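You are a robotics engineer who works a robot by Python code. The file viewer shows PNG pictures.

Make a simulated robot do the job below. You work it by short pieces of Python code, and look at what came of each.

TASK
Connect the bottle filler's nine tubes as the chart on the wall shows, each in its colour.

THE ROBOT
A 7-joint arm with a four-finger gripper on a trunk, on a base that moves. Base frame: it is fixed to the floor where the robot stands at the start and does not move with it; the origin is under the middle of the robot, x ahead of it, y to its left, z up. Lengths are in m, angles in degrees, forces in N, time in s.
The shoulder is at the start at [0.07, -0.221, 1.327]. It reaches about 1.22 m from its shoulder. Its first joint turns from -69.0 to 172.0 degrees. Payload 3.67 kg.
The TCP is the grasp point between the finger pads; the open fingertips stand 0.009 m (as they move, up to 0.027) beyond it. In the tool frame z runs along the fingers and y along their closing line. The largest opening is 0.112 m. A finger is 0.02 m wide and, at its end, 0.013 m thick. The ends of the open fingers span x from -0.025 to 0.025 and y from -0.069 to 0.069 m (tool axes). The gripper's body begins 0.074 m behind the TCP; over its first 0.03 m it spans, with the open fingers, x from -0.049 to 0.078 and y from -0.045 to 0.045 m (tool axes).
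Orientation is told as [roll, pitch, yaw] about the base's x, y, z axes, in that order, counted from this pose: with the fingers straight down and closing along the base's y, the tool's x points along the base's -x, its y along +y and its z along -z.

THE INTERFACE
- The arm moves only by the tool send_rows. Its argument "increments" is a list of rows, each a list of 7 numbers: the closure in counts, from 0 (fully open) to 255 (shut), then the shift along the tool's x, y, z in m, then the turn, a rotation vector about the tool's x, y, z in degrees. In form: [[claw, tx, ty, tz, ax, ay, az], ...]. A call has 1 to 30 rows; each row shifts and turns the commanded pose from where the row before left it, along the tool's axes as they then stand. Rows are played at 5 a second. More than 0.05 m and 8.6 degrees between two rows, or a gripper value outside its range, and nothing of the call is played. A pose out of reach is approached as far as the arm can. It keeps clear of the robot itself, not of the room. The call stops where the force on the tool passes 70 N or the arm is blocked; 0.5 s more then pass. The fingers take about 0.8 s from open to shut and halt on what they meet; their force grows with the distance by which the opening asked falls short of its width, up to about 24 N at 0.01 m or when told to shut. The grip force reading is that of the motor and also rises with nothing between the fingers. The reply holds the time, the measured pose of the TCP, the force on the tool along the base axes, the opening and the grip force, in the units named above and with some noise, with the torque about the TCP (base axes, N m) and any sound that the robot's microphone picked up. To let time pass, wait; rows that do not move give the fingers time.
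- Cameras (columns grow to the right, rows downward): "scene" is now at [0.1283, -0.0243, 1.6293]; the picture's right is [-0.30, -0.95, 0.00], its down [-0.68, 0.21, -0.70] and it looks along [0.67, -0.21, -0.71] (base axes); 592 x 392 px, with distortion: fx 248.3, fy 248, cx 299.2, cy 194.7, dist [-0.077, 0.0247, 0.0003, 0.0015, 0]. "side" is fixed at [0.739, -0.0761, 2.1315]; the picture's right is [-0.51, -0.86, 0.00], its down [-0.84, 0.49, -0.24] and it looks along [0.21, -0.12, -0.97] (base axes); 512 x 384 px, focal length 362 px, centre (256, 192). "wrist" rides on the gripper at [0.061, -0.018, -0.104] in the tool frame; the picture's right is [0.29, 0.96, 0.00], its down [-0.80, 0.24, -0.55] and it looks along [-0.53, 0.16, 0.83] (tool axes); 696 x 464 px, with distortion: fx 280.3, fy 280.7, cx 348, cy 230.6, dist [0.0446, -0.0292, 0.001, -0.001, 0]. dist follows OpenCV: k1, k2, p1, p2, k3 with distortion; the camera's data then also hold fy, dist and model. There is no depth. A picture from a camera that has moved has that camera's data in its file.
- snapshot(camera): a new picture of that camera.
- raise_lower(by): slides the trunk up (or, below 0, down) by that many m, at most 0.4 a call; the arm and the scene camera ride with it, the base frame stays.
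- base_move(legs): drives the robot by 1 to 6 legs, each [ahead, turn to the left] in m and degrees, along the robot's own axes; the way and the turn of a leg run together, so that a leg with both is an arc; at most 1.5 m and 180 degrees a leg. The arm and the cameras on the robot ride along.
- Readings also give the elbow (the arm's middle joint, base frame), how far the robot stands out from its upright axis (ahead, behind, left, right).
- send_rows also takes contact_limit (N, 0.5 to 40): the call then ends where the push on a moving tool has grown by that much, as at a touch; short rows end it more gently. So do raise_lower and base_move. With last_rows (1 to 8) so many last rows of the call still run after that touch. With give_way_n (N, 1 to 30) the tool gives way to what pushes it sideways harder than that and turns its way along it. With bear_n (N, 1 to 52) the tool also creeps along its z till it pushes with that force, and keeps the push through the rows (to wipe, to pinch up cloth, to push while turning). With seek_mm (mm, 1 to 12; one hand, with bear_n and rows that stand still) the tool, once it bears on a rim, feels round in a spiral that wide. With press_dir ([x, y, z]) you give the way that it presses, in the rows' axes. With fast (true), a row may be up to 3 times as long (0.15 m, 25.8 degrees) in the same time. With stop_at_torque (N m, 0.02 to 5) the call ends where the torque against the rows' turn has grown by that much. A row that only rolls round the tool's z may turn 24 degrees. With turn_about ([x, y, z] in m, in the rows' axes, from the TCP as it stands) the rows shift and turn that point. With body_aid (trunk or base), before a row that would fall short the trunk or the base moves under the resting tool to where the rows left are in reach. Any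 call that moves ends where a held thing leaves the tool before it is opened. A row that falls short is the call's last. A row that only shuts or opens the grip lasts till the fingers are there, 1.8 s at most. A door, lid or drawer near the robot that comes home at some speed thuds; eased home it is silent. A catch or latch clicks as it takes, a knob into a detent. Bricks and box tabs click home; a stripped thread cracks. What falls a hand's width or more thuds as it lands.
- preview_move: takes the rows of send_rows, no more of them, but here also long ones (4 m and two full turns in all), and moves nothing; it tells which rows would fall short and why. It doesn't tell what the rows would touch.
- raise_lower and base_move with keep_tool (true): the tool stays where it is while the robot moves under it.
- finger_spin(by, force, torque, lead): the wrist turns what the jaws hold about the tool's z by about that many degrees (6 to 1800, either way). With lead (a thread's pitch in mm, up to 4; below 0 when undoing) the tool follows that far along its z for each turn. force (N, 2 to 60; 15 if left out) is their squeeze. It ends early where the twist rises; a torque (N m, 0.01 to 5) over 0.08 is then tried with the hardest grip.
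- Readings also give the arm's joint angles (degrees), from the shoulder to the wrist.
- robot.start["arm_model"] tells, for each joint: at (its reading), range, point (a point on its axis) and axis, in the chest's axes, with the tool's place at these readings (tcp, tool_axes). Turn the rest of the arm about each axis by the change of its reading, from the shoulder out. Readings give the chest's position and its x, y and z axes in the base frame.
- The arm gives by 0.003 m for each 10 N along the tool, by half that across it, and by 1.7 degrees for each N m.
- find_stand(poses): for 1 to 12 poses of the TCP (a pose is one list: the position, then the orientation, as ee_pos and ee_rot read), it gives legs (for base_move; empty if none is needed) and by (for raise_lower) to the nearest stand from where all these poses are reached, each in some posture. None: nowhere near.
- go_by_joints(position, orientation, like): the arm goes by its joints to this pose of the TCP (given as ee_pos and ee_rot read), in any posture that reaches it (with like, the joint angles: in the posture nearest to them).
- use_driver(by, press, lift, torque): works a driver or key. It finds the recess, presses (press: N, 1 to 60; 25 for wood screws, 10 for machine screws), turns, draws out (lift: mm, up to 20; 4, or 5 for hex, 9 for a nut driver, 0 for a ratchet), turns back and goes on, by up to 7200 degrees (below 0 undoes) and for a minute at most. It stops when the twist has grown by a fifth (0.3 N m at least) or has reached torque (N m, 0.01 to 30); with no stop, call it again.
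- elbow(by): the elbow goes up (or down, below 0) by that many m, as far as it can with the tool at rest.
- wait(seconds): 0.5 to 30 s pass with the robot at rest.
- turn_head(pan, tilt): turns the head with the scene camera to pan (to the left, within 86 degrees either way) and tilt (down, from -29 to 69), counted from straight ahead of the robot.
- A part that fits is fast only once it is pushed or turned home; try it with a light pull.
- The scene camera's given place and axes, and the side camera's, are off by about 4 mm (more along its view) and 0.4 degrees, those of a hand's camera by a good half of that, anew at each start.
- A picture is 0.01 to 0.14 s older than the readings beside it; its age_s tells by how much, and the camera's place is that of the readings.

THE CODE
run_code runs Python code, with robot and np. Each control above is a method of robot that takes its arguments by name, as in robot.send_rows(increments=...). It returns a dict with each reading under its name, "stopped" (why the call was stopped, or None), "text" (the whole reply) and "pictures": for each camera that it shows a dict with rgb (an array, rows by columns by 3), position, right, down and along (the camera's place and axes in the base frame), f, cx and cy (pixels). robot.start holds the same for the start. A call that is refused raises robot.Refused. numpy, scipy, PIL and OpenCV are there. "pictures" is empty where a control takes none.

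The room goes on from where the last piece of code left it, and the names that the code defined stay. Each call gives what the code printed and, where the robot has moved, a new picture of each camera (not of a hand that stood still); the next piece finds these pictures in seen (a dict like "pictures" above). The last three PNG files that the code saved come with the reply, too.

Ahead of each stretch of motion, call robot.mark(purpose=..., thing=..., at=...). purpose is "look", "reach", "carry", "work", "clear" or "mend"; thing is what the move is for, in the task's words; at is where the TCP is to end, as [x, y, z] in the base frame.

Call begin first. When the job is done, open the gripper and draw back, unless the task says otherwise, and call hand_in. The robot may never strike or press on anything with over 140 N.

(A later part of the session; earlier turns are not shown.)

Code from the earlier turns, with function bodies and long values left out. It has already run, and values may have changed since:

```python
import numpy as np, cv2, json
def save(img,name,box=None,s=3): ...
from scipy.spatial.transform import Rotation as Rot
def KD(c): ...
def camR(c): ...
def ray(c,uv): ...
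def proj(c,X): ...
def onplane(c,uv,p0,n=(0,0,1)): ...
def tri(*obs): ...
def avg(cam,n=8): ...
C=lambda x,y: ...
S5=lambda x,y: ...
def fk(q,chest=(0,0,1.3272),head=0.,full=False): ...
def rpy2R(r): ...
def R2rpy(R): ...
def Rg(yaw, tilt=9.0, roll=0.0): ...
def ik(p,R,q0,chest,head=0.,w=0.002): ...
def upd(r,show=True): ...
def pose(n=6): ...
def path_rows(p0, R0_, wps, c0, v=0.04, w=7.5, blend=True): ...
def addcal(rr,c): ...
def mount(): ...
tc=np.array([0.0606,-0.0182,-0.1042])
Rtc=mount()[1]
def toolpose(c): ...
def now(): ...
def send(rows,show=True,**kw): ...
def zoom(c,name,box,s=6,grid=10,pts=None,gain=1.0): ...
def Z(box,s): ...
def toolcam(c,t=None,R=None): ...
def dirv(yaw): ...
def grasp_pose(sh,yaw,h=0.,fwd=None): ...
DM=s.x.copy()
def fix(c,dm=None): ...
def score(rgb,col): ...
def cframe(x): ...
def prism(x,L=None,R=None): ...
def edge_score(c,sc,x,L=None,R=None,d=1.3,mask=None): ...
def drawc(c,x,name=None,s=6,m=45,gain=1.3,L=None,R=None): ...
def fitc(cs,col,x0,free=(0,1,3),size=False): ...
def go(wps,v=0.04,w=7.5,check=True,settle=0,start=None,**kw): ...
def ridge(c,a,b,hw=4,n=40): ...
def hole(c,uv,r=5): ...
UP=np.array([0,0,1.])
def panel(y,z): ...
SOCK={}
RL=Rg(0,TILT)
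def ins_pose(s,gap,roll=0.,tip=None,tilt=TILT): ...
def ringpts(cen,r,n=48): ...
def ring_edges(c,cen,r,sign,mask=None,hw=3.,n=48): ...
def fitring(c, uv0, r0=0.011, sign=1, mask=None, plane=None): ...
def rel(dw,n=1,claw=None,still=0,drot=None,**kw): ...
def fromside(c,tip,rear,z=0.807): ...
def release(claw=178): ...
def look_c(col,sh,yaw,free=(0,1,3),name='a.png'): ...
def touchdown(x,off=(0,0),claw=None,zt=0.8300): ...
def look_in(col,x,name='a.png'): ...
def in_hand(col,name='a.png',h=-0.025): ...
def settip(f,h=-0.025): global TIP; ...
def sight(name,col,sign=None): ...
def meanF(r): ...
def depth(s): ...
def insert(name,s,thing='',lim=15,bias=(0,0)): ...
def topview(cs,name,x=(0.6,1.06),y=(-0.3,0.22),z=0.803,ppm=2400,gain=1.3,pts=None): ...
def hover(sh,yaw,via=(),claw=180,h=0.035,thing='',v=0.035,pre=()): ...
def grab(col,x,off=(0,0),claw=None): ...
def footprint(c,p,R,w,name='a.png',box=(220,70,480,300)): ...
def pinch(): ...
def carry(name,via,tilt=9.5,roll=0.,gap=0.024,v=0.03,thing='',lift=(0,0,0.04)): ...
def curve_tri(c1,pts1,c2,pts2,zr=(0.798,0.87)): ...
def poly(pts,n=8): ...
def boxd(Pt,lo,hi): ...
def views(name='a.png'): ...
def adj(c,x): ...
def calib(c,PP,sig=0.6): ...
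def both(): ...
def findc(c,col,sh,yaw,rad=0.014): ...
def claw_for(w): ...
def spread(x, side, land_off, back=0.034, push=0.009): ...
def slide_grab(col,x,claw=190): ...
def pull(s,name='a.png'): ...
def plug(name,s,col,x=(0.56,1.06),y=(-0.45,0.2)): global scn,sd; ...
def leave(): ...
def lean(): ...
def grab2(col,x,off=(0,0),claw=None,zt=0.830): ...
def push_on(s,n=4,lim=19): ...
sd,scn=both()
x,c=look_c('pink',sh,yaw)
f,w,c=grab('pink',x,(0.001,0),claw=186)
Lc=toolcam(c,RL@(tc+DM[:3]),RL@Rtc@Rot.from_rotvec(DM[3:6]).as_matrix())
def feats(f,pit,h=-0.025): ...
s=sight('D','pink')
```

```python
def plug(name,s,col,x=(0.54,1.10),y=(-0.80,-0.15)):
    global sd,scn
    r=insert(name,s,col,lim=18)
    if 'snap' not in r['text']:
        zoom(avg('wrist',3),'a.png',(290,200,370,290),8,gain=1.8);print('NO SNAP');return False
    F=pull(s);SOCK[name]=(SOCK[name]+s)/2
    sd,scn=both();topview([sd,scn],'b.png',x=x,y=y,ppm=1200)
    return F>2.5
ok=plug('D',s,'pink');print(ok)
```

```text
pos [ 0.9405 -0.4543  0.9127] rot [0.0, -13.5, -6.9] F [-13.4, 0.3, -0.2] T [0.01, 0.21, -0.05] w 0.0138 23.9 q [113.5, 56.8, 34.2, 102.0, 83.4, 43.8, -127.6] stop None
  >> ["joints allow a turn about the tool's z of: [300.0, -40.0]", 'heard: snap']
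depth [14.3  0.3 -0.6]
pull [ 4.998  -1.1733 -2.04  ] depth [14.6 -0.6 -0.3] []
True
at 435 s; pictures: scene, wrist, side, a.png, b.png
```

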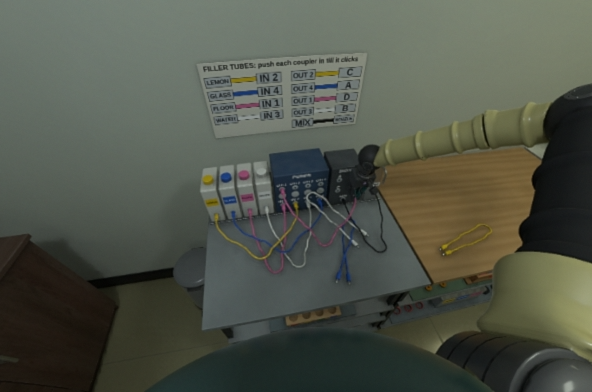

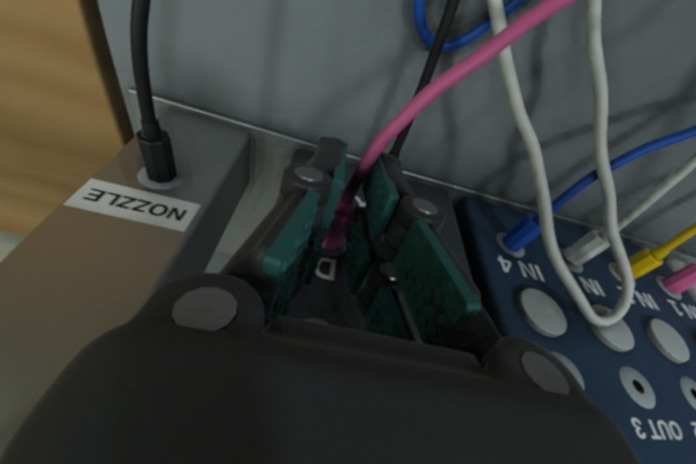

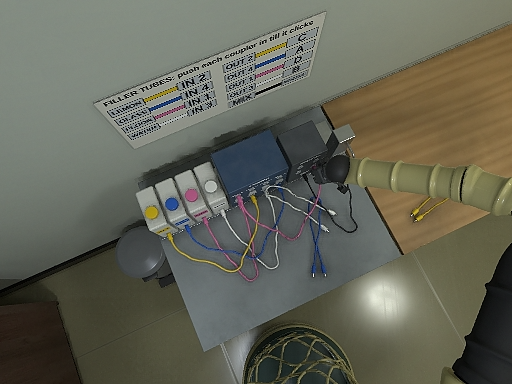

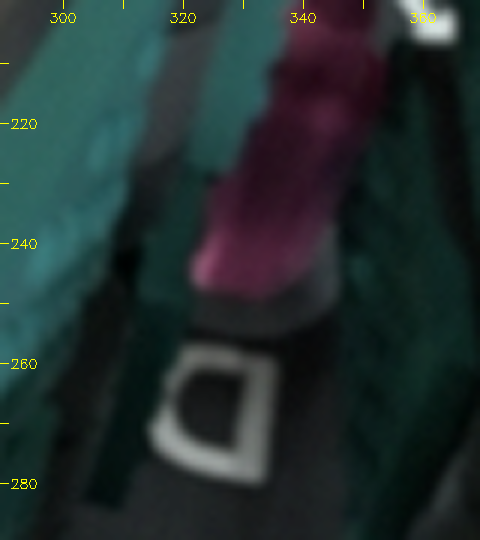

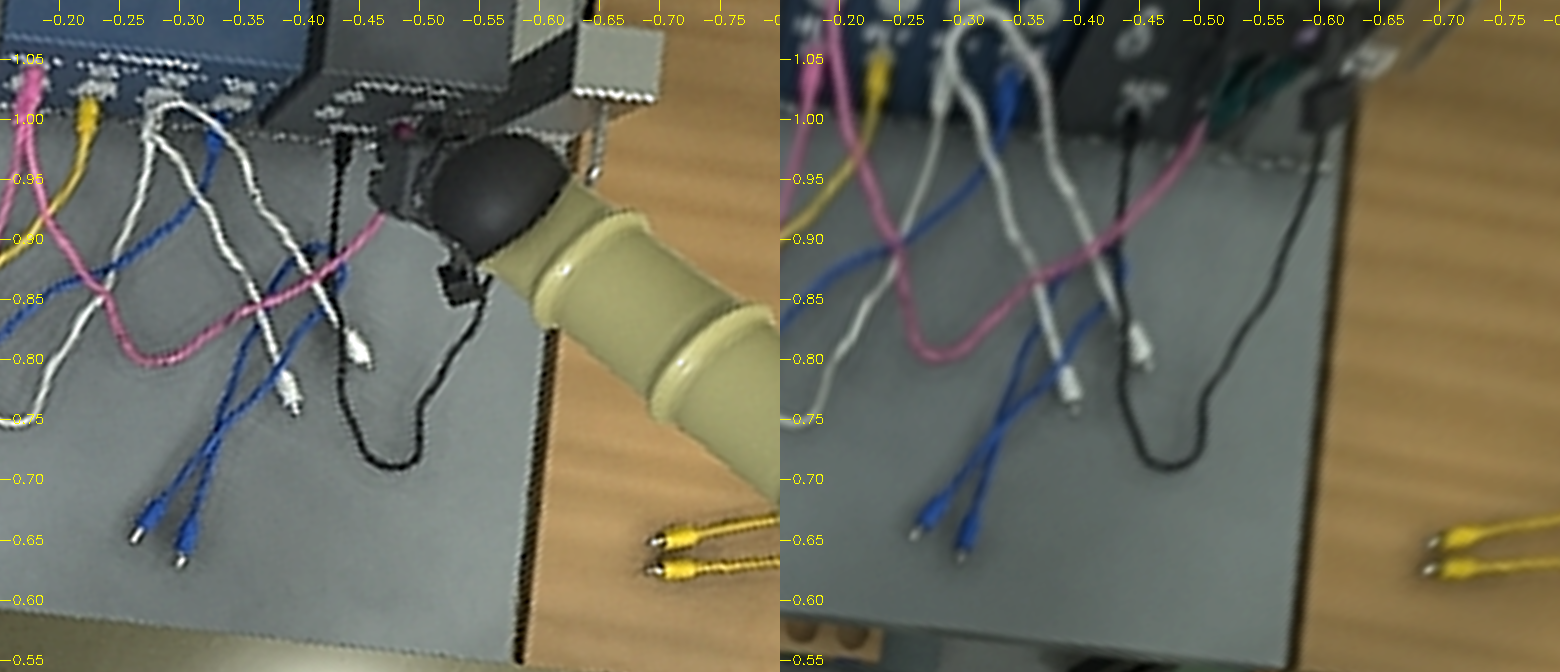

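```python
sdK=sd
print(findc(sd,'yellow',(0.625,-0.705),-268,0.008),findc(sd,'yellow',(0.650,-0.705),-262,0.008))
pre=leave()
robot.mark(purpose='reach',thing='yellow tube coupler',at=[0.626,-0.745,0.83])
r=go(pre+[(np.array([0.79,-0.42,0.97]),Rg(-85,8),205)],v=0.035)
r=robot.base_move(legs=[[0,-18]]);upd(r,True);print(r['text'])
```

```text
(array([ 0.627, -0.697,  0.809]), -268) (array([ 0.654, -0.697,  0.809]), -262)
pos [ 0.7876 -0.4185  0.9703] rot [-0.3, -8.1, -84.8] F [-0.1, -0.6, 0.5] T [0.01, -0.03, 0.01] w 0.0224 0.1 q [123.2, 64.2, 32.9, 121.1, 82.5, 66.4, -42.2] stop None
  >> ["joints allow a turn about the tool's z of: [210.0, -130.0]"]
  at [ 0.7882 -0.4196  0.9697] err mm [-1.8  0.4 -0.3] deg [-0.16  0.21 -0.  ]
pos [ 0.6266 -0.58    0.971 ] rot [-0.2, -8.0, -103.2] F [-0.9, 0.1, 0.7] T [-0.03, 0.0, -0.02] w 0.0224 0.1 q [123.2, 64.2, 32.9, 121.1, 82.5, 66.4, -42.3] stop None
clock: 441.6
ee_pos: [0.6266, -0.58, 0.971]
ee_rot: [-0.2, -8.0, -103.2]
contact_force: [-0.9, 0.1, 0.7]
ft_torque: [-0.03, 0.0, -0.02]
width: 0.0224
finger_force: 0.1
joint angles: [123.2, 64.2, 32.9, 121.1, 82.5, 66.4, -42.3]
elbow: [0.2622, -0.7352, 1.4266]
trunk travel left (down, up): [-0.769, 0.071]
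robot x, y, heading: [0.2006, -0.0, -18.4]
stands out: [0.65, 0.28, 0.3, 0.78]
chest position: [0.1983, -0.0009, 1.3198]
chest axes: [[0.9493, -0.3143, 0.0003], [0.3143, 0.9493, 0.001], [-0.0006, -0.0009, 1.0]]
head pan, tilt: [-17.3, 45.5]
at 442 s; pictures: scene, wrist, side
```

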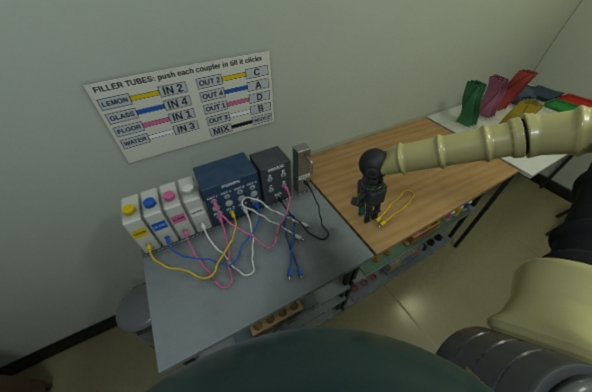

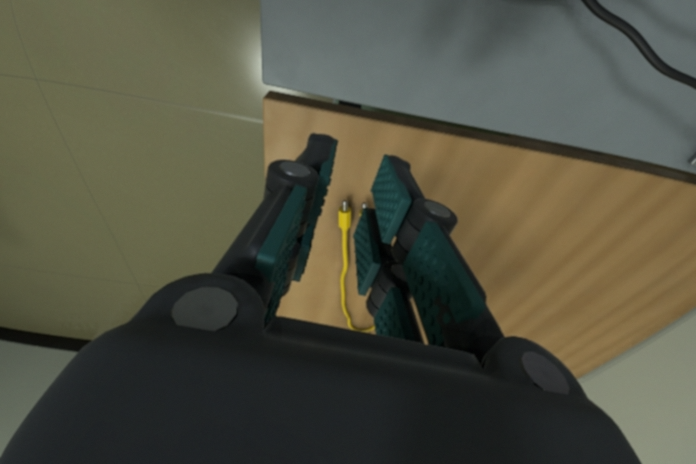

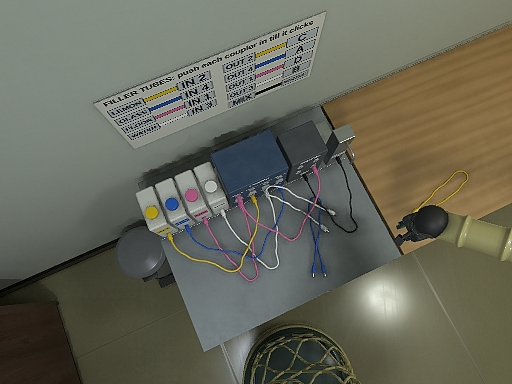

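```python
p0,R_=now();print(p0,R2rpy(R_))
c=fix(avg('wrist',3));print(onplane(c,(345,209),0.814))
```

```text
[ 0.6275 -0.5812  0.9705] [  -0.0112   -8.1433 -103.2121]
[ 0.6254 -0.6938  0.814 ]
at 442 s; pictures: none, as the robot has not moved
```

```python
sh,yaw=np.array([0.626,-0.697,0.809]),-268
r=hover(sh-dirv(yaw)*0.015,yaw,via=[([0.627,-0.68,0.93],-190),([0.627,-0.74,0.885],-250)],claw=205,thing='yellow');lean()
x,c=look_c('yellow',sh,yaw)
xa=fitc([c],'yellow',[x[0]+0.027,x[1],0.8062,-262,0,0],(0,1,3))[0];print(xa)
```

```text
pos [ 0.6292 -0.7514  0.866 ] rot [0.2, -8.0, 91.9] F [1.2, 0.2, 0.2] T [0.0, 0.06, -0.02] w 0.0224 0.0 q [112.4, 68.1, 31.8, 93.8, 107.3, 53.3, 82.8] stop None
  >> ['mean force: [0.12, -0.18, -0.14]', "joints allow a turn about the tool's z of: [120.0, -250.0]"]
  at [ 0.6279 -0.7501  0.8642] err mm [ 0.1  0.9 -1. ] deg [ 0.04  0.23 -0.08]
['chest position: [0.201, -0.0018, 1.3214]', 'chest axes: [[0.9496, -0.3135, -0.0007], [0.3135, 0.9496, 0.0006], [0.0005, -0.0007, 1.0]]']
fit [   0.6257   -0.6961    0.8062 -266.9646    0.        0.    ] 0.436 free [   0.6263   -0.7001    0.8109 -266.5118    0.        5.1443] 0.439
[   0.6696   -0.692     0.8062 -304.6128    0.        0.    ]
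at 447 s; pictures: scene, wrist, side, a.png
```

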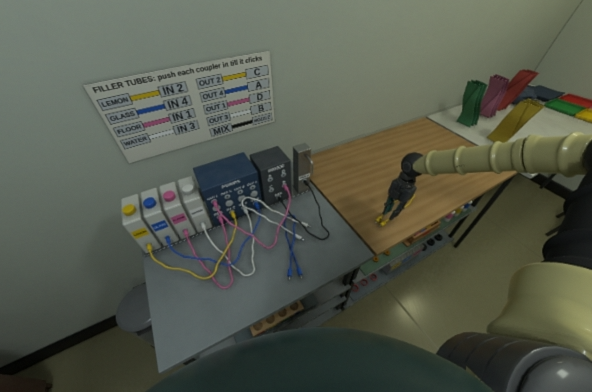

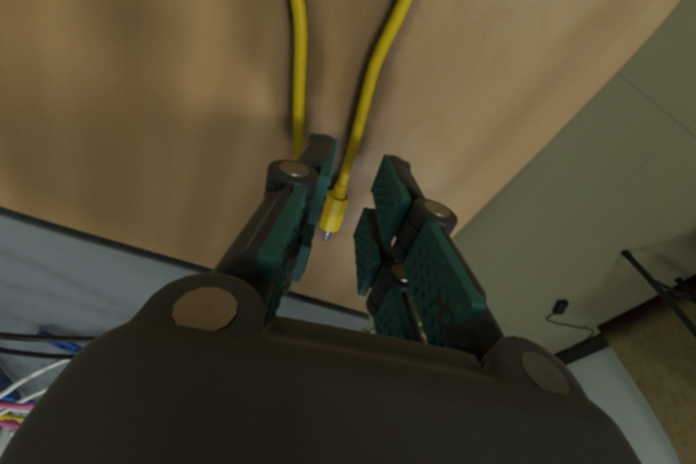

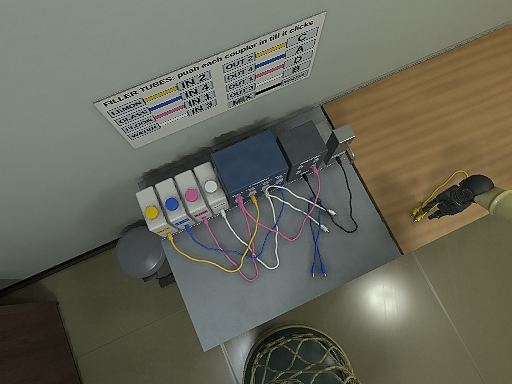

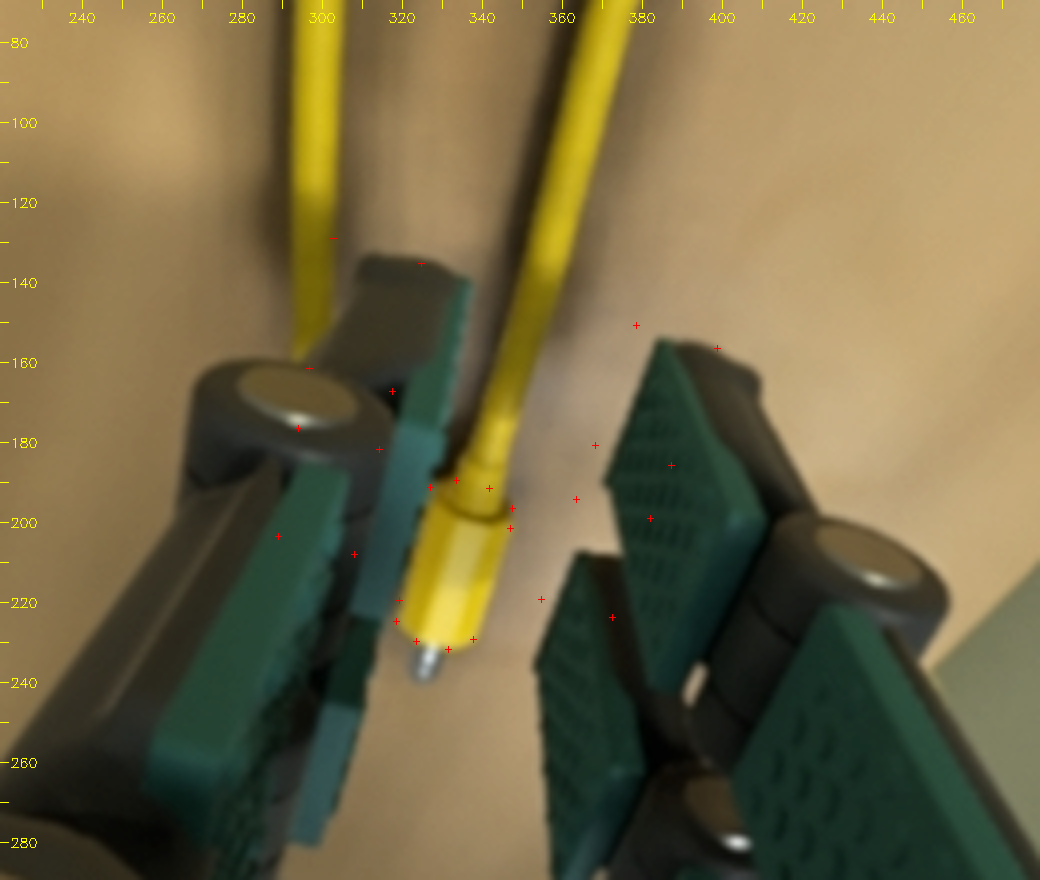

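```python
d=dirv(x[3]);l=np.cross(UP,d)
for uv in [(298,150),(299,120),(299,80),(299,40),(299,10),(351,150),(359,120),(370,80),(385,40),(400,10)]:
    X=onplane(c,uv,0.8035);print(uv,(((X-x[:3])@np.c_[d,l])*1000).round(1))
```

```text
(298, 150) [-48.4 -29.9]
(299, 120) [-65.9 -32. ]
(299, 80) [-85.5 -35. ]
(299, 40) [-101.9  -37.5]
(299, 10) [-112.7  -39.2]
(351, 150) [-57.4   0.1]
(359, 120) [-75.3  -0.5]
(370, 80) [-95.4  -0.9]
(385, 40) [-112.8    0.4]
(400, 10) [-124.6    2.8]
at 447 s; pictures: none, as the robot has not moved
```

```python
spread(x,-1,0.0)
c=fix(avg('wrist',3));p0,R_=now();print(p0)
x2=np.array(x,float);x2[2]=p0[2]-0.0245;x2=fitc([c],'yellow',x2,(0,1,3))[0];print(x2)
zoom(c,'a.png',(220,130,460,340),4,pts=cv2.convexHull(proj(c,prism(x2)).astype(np.float32))[:,0],gain=1.4)
sd,scn=both();topview([sd,scn],'b.png',x=(0.55,0.75),y=(-0.85,-0.62),ppm=3000)
```

```text
at [ 0.6307 -0.7687  0.8383] err mm [1.2 0.2 1.3] deg [-0.07 -0.25 -0.1 ]
pos [ 0.6317 -0.7694  0.831 ] rot [-0.1, -7.9, 93.1] F [0.4, -0.3, 1.9] T [-0.06, 0.04, -0.01] w 0.0149 0.1 q [107.2, 66.2, 32.8, 89.2, 109.9, 50.2, 78.0] stop stopped in row 8: the force on the tool changed by as much as was asked; the commanded pose now lies on the row's line, as far along as the tool got
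  >> ["joints allow a turn about the tool's z of: [120.0, -250.0]", "stopped in row 8: the force on the tool changed by as much as was asked; the commanded pose now lies on the row's line, as far along as the tool got"]
  at [ 0.6308 -0.7695  0.8295] err mm [ 1.3 -0.5  4.5] deg [-0.08 -0.09 -0.01]
[ 0.6391 -0.7707  0.8308]
[   0.6254   -0.6977    0.8063 -265.9391    0.        0.    ]
at 452 s; pictures: scene, wrist, side, a.png, b.png
```

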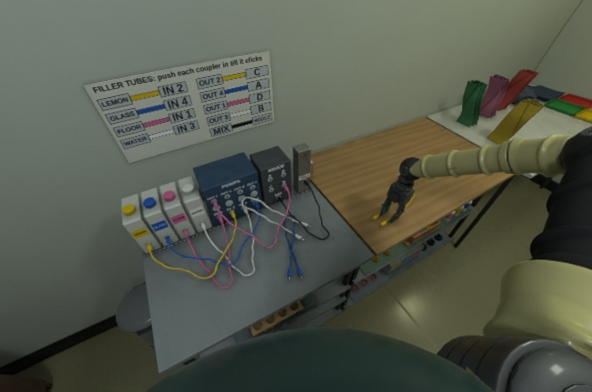

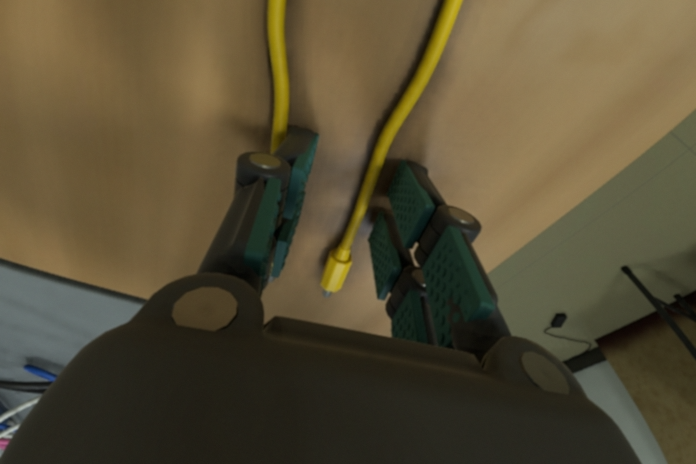

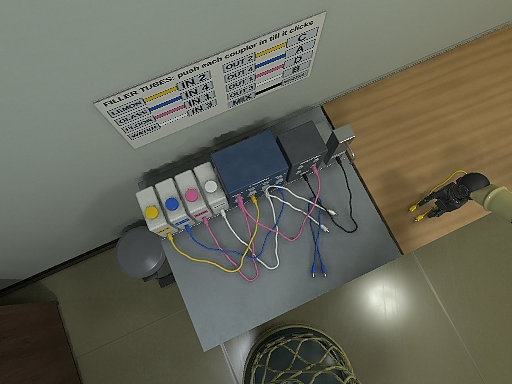

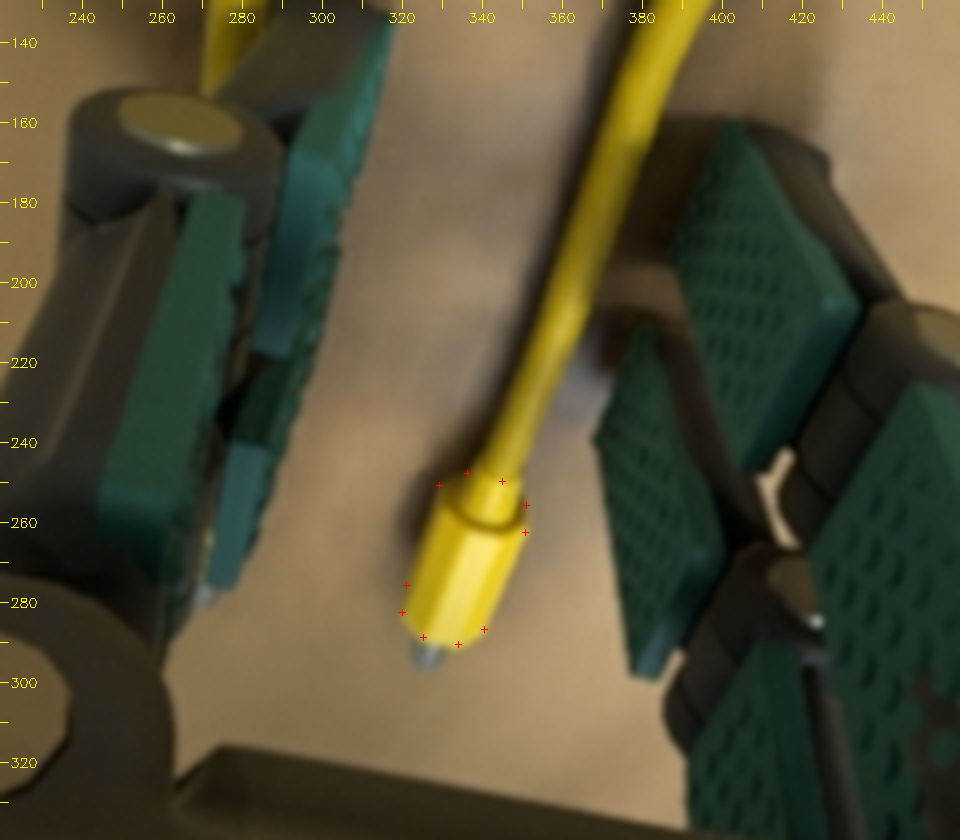

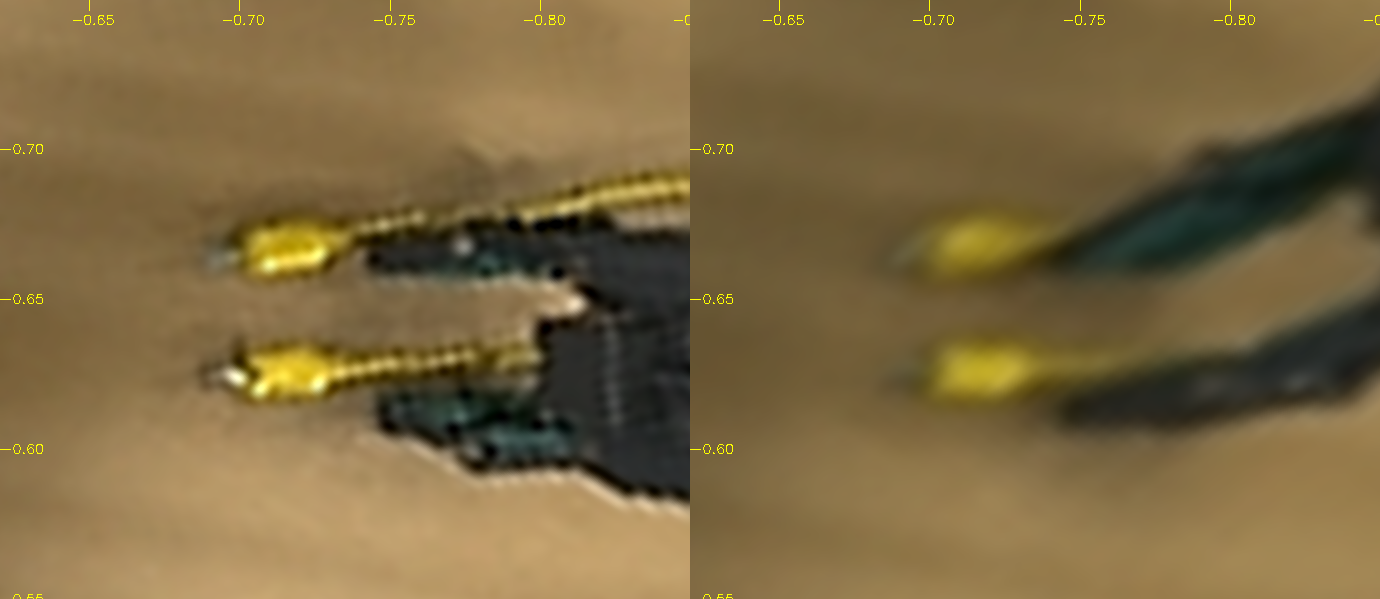

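```python
f,w,c=slide_grab('yellow',x2,claw=192)
```

```text
coupler [   0.6254   -0.6977    0.8063 -265.9387    0.        0.    ]
  at [ 0.6281 -0.7346  0.8294] err mm [-0.1  2.  -1.5] deg [-0.14 -0.   -0.01]
width 0.014 23.3 [0.6289, -0.7349, 0.8303] [-0.13 -0.45  0.57]
shoulder fwd mm 40.0
at 454 s; pictures: scene, wrist, side, g.png
```

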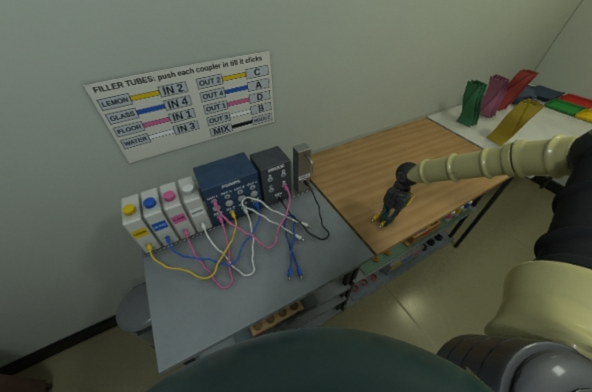

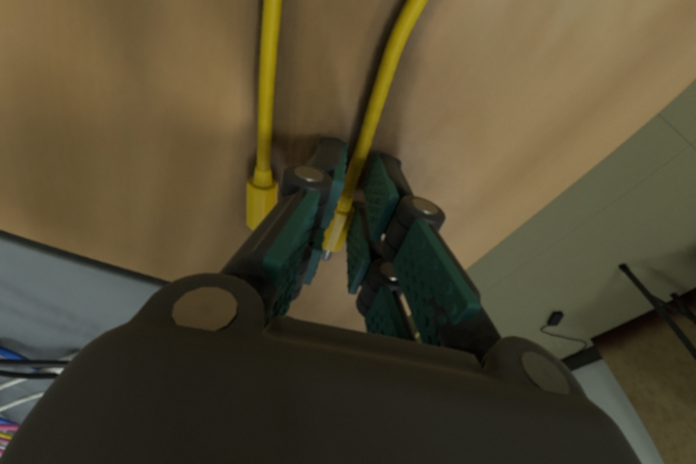

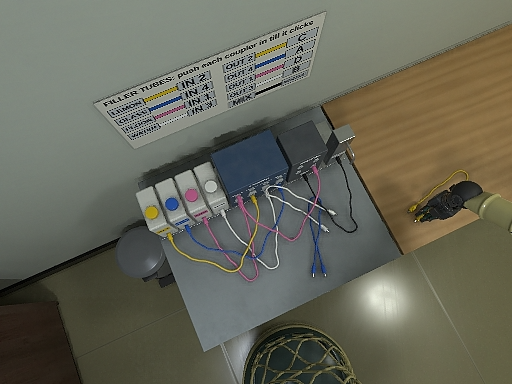

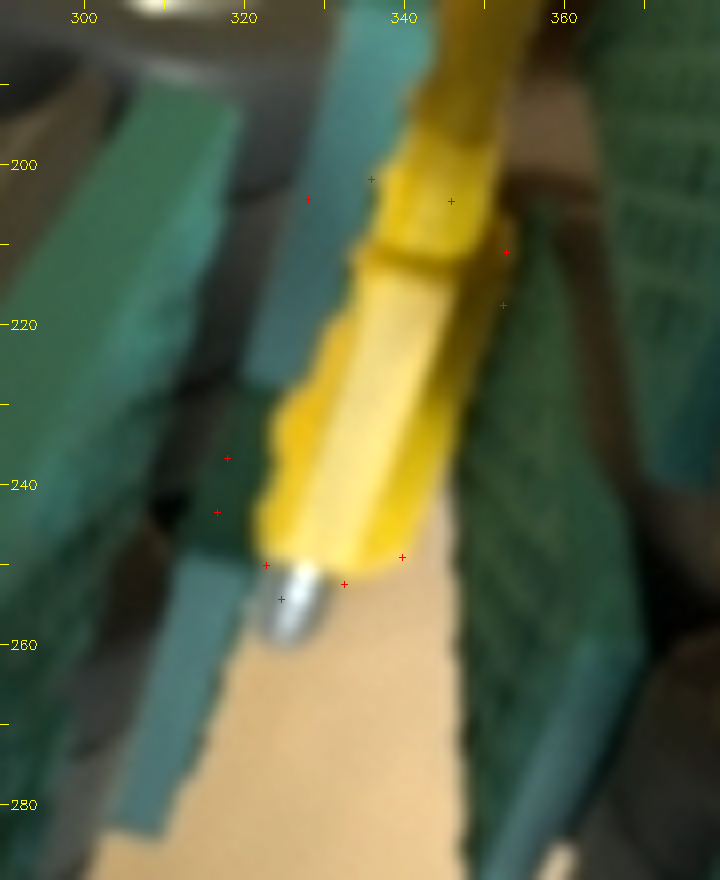

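```python
print('flat',feats(0.040,0))
for pit in (3,5,7):
    h=-0.025+0.025*np.sin(np.radians(pit));print(pit,round(h,4),feats(0.037,pit,h),feats(0.038,pit,h))
robot.mark(purpose='carry',thing='yellow tube coupler to OUT2',at=[float(a) for a in ins_pose(SOCK['OUT2'],-0.013,tilt=4)[0]])
p0,R_=now()
r=go([(p0+UP*0.04,R_,255),(np.array([0.67,-0.78,1.02]),Rg(-215,8),255),(np.array([0.73,-0.76,1.18]),Rg(-135,8),255),(np.array([0.75,-0.68,1.32]),Rg(-60,8),255),(np.array([0.745,-0.55,1.345]),Rg(-28,8),255)],v=0.03,settle=3);lean()
sd,scn=both()
```

```text
flat [219.2 251.4 259.7]
3 -0.0237 [214.4 249.1 258.7] [215.8 250.3 259.8]
5 -0.0228 [214.1 249.9 260.2] [215.5 251.1 261.3]
7 -0.022 [213.8 250.6 261.7] [215.3 251.8 262.8]
pos [ 0.7429 -0.5501  1.3471] rot [0.2, -8.0, -27.9] F [-0.3, 0.1, -0.8] T [-0.02, 0.02, -0.01] w 0.014 23.7 q [137.2, 58.9, 57.7, 108.4, 108.1, 87.4, -127.1] stop None
  >> ['mean force: [-0.02, 0.12, -0.53]', "joints allow a turn about the tool's z of: [340.0, -40.0]"]
  at [ 0.7412 -0.5512  1.3452] err mm [-3.8 -1.2  0.2] deg [ 0.2  -0.1   0.04]
['chest position: [0.2, -0.0005, 1.3281]', 'chest axes: [[0.9496, -0.3134, -0.0003], [0.3134, 0.9496, 0.0006], [0.0001, -0.0007, 1.0]]']
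at 463 s; pictures: scene, wrist, side
```

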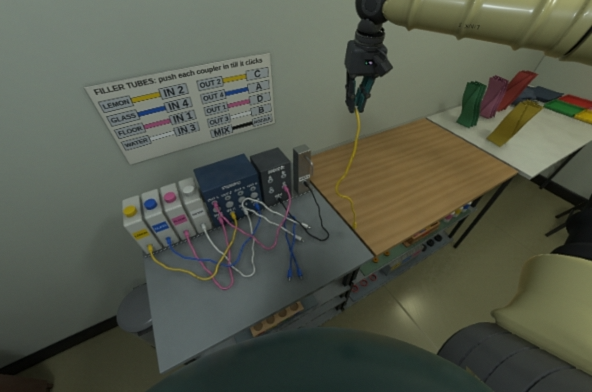

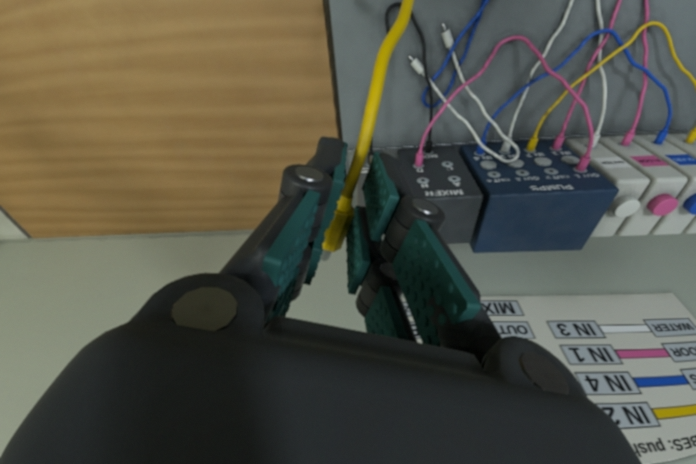

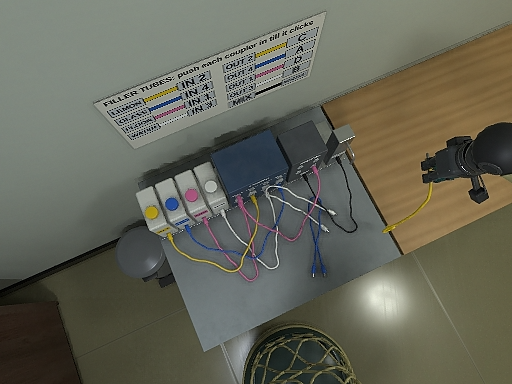

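```python
e=tri((sd,(387,231)),(scn,(355,225)));print(e)
settip(0.0374,-0.022)
dx=0.658-e[0][0];X0=now()[0][0]+dx;print(X0)
r=carry('OUT2',via=[([X0,-0.535,1.30],-25),([X0+0.003,-0.43,1.24],-22),([X0+0.025,-0.28,1.145],-15),([0.86,-0.20,1.04],None)],thing='yellow',lift=(dx/2,0.003,-0.02),v=0.025,tilt=4)
s=sight('OUT2','yellow')
sd,scn=both();topview([sd,scn],'b.png',x=(0.54,1.06),y=(-0.65,-0.05),ppm=1300)
```

```text
(array([ 0.65  , -0.5527,  0.8942]), [0.0042, 0.0042])
0.7491239631494638
pos [ 0.9349 -0.2129  0.9674] rot [-0.2, -3.9, -6.4] F [-0.1, 0.1, 0.7] T [0.01, -0.02, 0.02] w 0.014 23.5 q [102.3, 18.4, 57.4, 94.1, 97.1, 59.3, -120.4] stop None
  >> ['mean force: [0.22, 0.04, -0.18]', "joints allow a turn about the tool's z of: [330.0, -50.0]"]
  at [ 0.9346 -0.2124  0.9679] err mm [ 0.5  0.2 -0.8] deg [-0.29  0.12  0.12]
shoulder fwd mm 38.6
OUT2 seen [ 1.0064 -0.221   0.9441] r 11.47 29 vs stored [0.2 0.8] tip-socket [-23.6   0.1  -1.7]
at 472 s; pictures: scene, wrist, side, a.png, b.png
```

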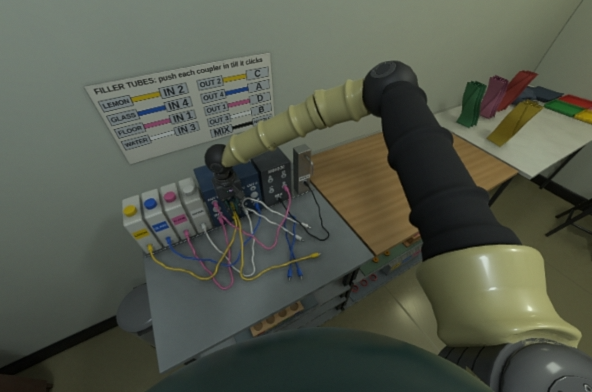

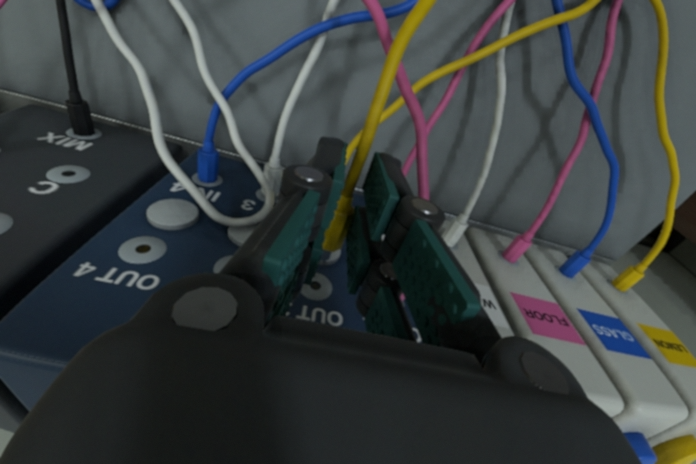

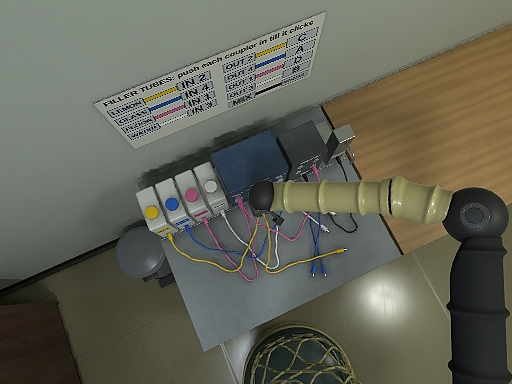

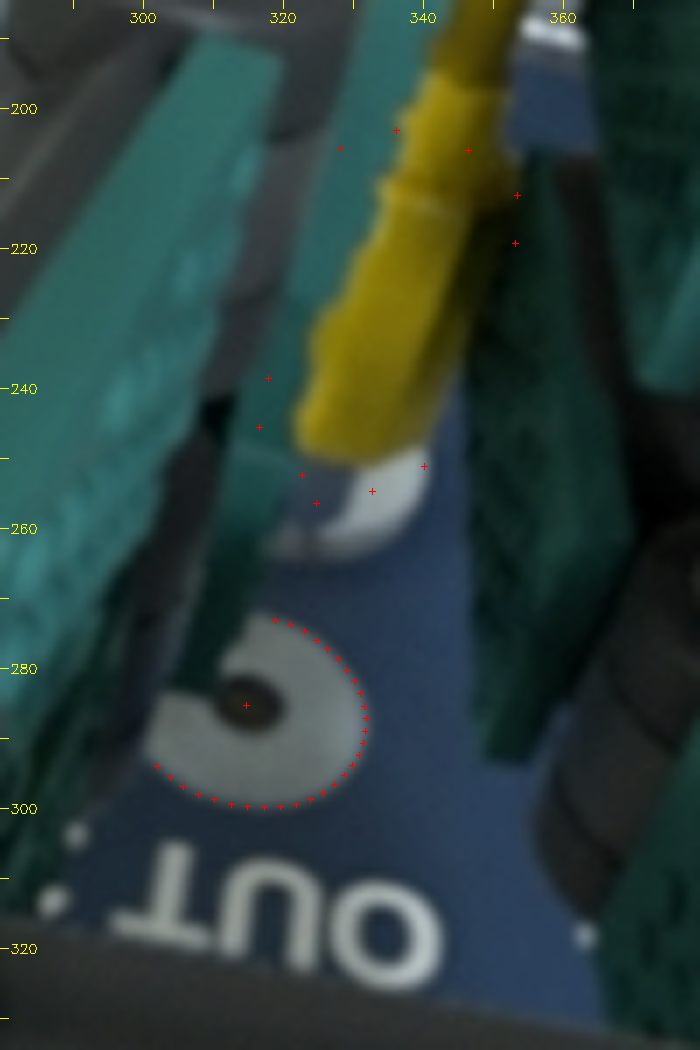

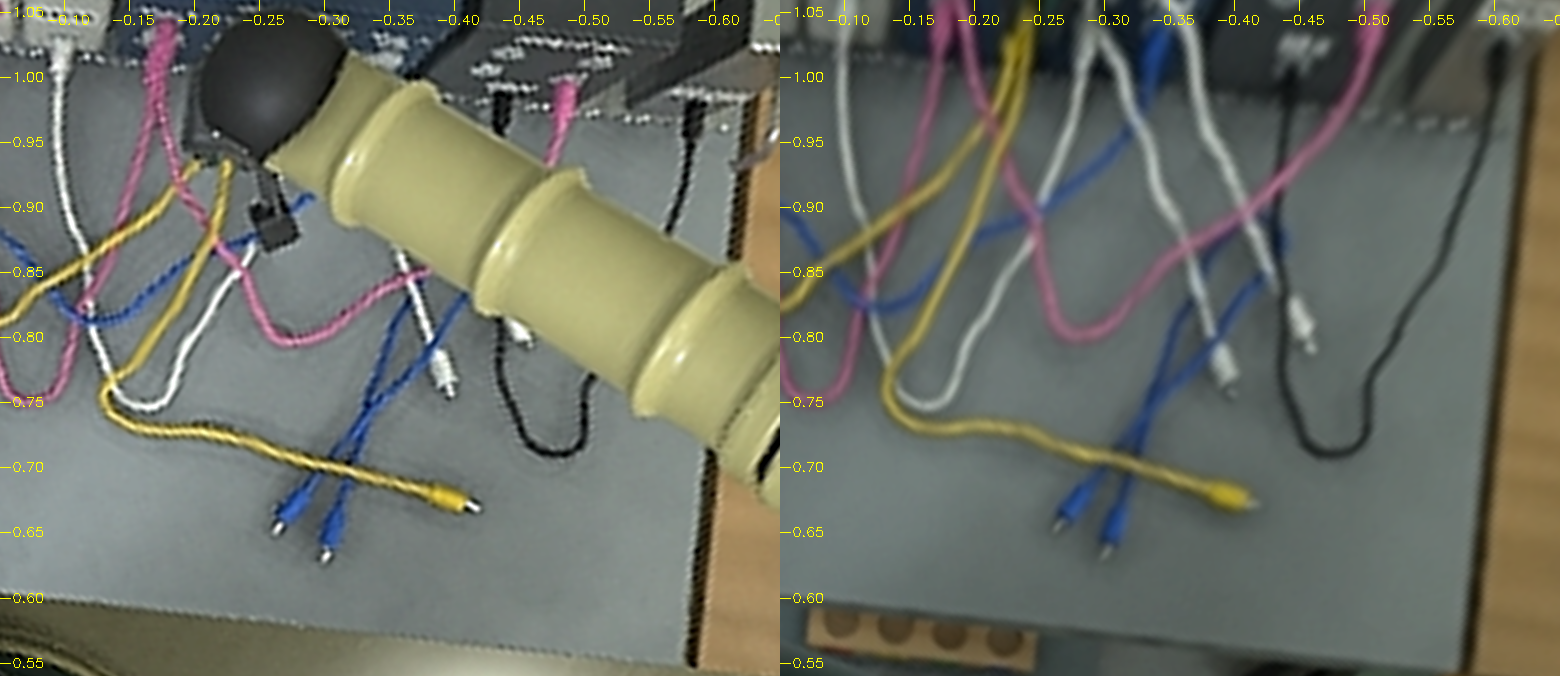

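```python
ok=plug('OUT2',s,'yellow',x=(0.54,1.06),y=(-0.65,-0.05));print(ok)
```

```text
pos [ 0.973  -0.2155  0.969 ] rot [0.0, -3.5, -6.6] F [-6.4, 0.0, -0.7] T [-0.03, 0.08, -0.03] w 0.014 23.9 q [100.7, 16.5, 58.7, 87.3, 99.8, 60.9, -125.3] stop stopped in row 12: the force on the tool changed by as much as was asked; the commanded pose now lies on the row's line, as far along as the tool got
  >> ["joints allow a turn about the tool's z of: [330.0, -40.0]", 'heard: snap', "stopped in row 12: the force on the tool changed by as much as was asked; the commanded pose now lies on the row's line, as far along as the tool got"]
depth [14.1  1.  -0.2]
pull [ 6.8736 -0.0704 -3.6   ] depth [13.6  1.  -1.6] []
True
at 477 s; pictures: scene, wrist, side, a.png, b.png
```

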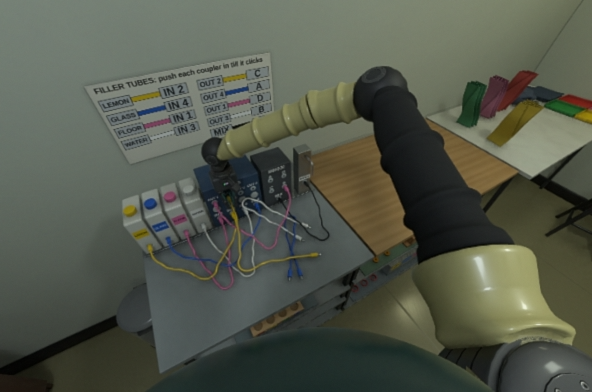

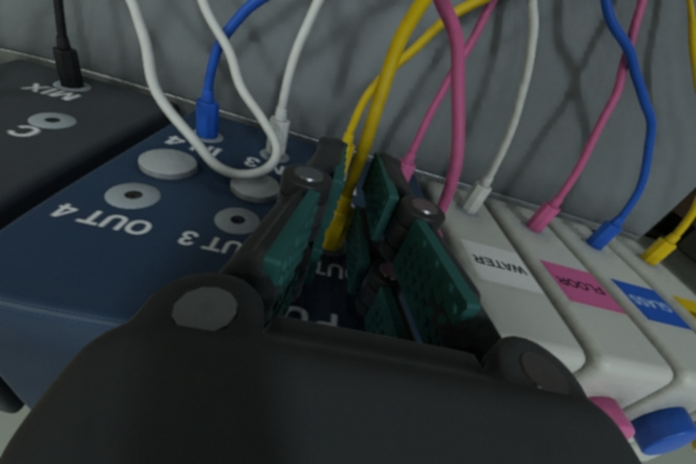

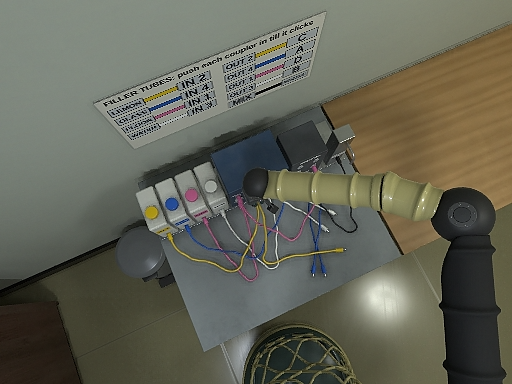

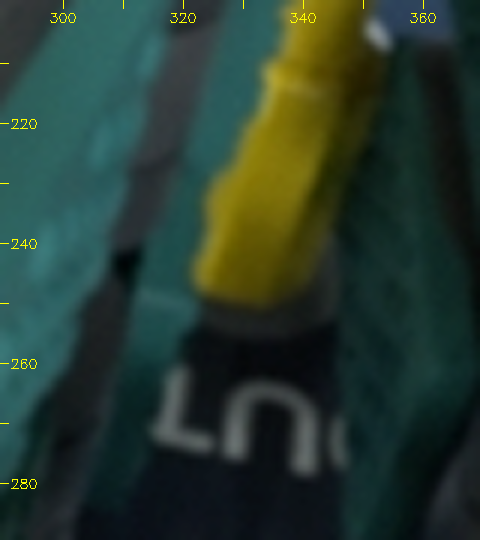

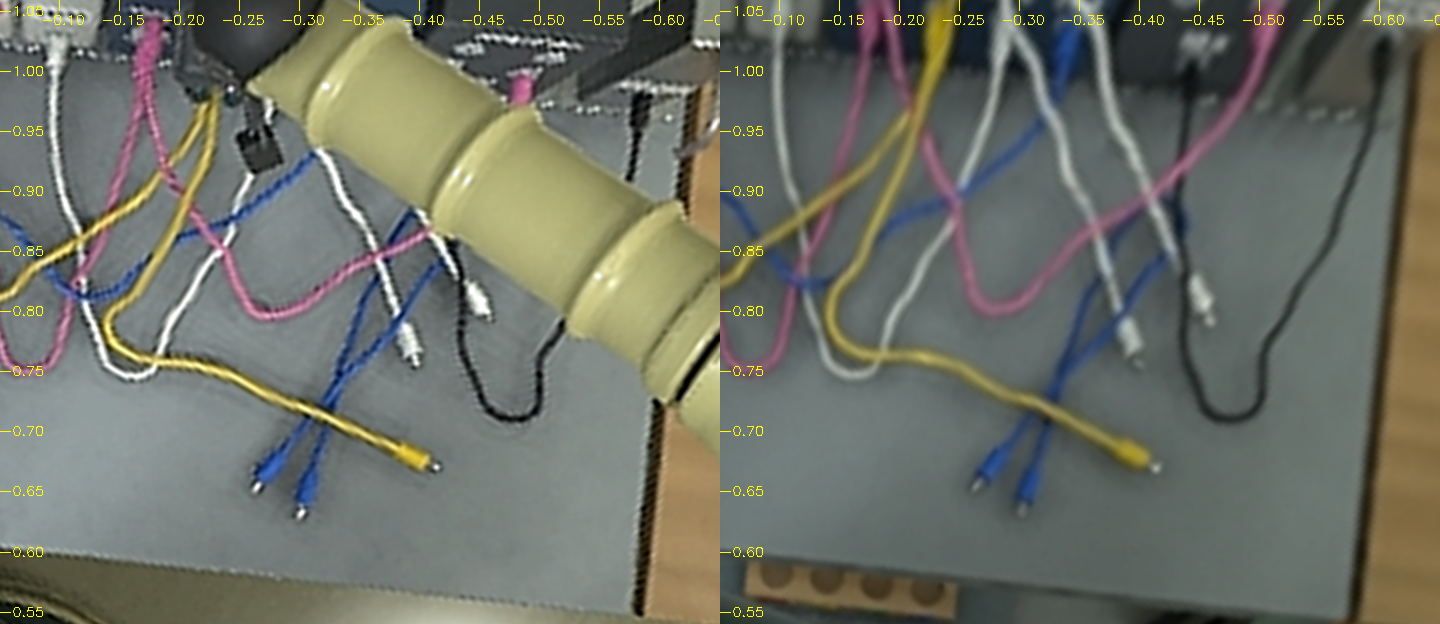

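```python
sh,yaw=findc(sd,'yellow',(0.673,-0.406),-116,0.008);print(sh,yaw)
r=hover(sh,yaw,pre=leave(),via=[([0.78,-0.30,1.0],-55),([0.70,-0.365,0.91],-105)],claw=184,thing='yellow')
x,c=look_c('yellow',sh,yaw)
for fr in [(0,1,3,4),(0,1,2,3,4)]:
    f3=fitc([c],'yellow',x,fr);print(f3[0],f3[3])
```

```text
[ 0.675 -0.408  0.809] -108
pos [ 0.6822 -0.3704  0.8693] rot [-0.4, -7.8, -108.0] F [-0.8, 0.0, -0.8] T [0.0, 0.01, -0.02] w 0.0318 0.1 q [103.6, 38.1, 41.2, 120.3, 76.9, 57.9, -7.7] stop None
  >> ['mean force: [0.16, 0.24, -0.58]', "joints allow a turn about the tool's z of: [180.0, -170.0]"]
  at [ 0.683  -0.3699  0.8685] err mm [-4.   1.   3.3] deg [ 0.12  0.29 -0.14]
fit [   0.6749   -0.4029    0.8062 -118.3747    0.        0.    ] 0.501 free [   0.6746   -0.4051    0.8026 -118.3734    0.        4.5552] 0.514
[   0.6751   -0.4024    0.8062 -117.4708   -4.2617    0.    ] 0.5015527787116785
[   0.6746   -0.4055    0.8019 -118.5493   -0.5031    0.    ] 0.5133855740735987
at 483 s; pictures: scene, wrist, side, a.png
```

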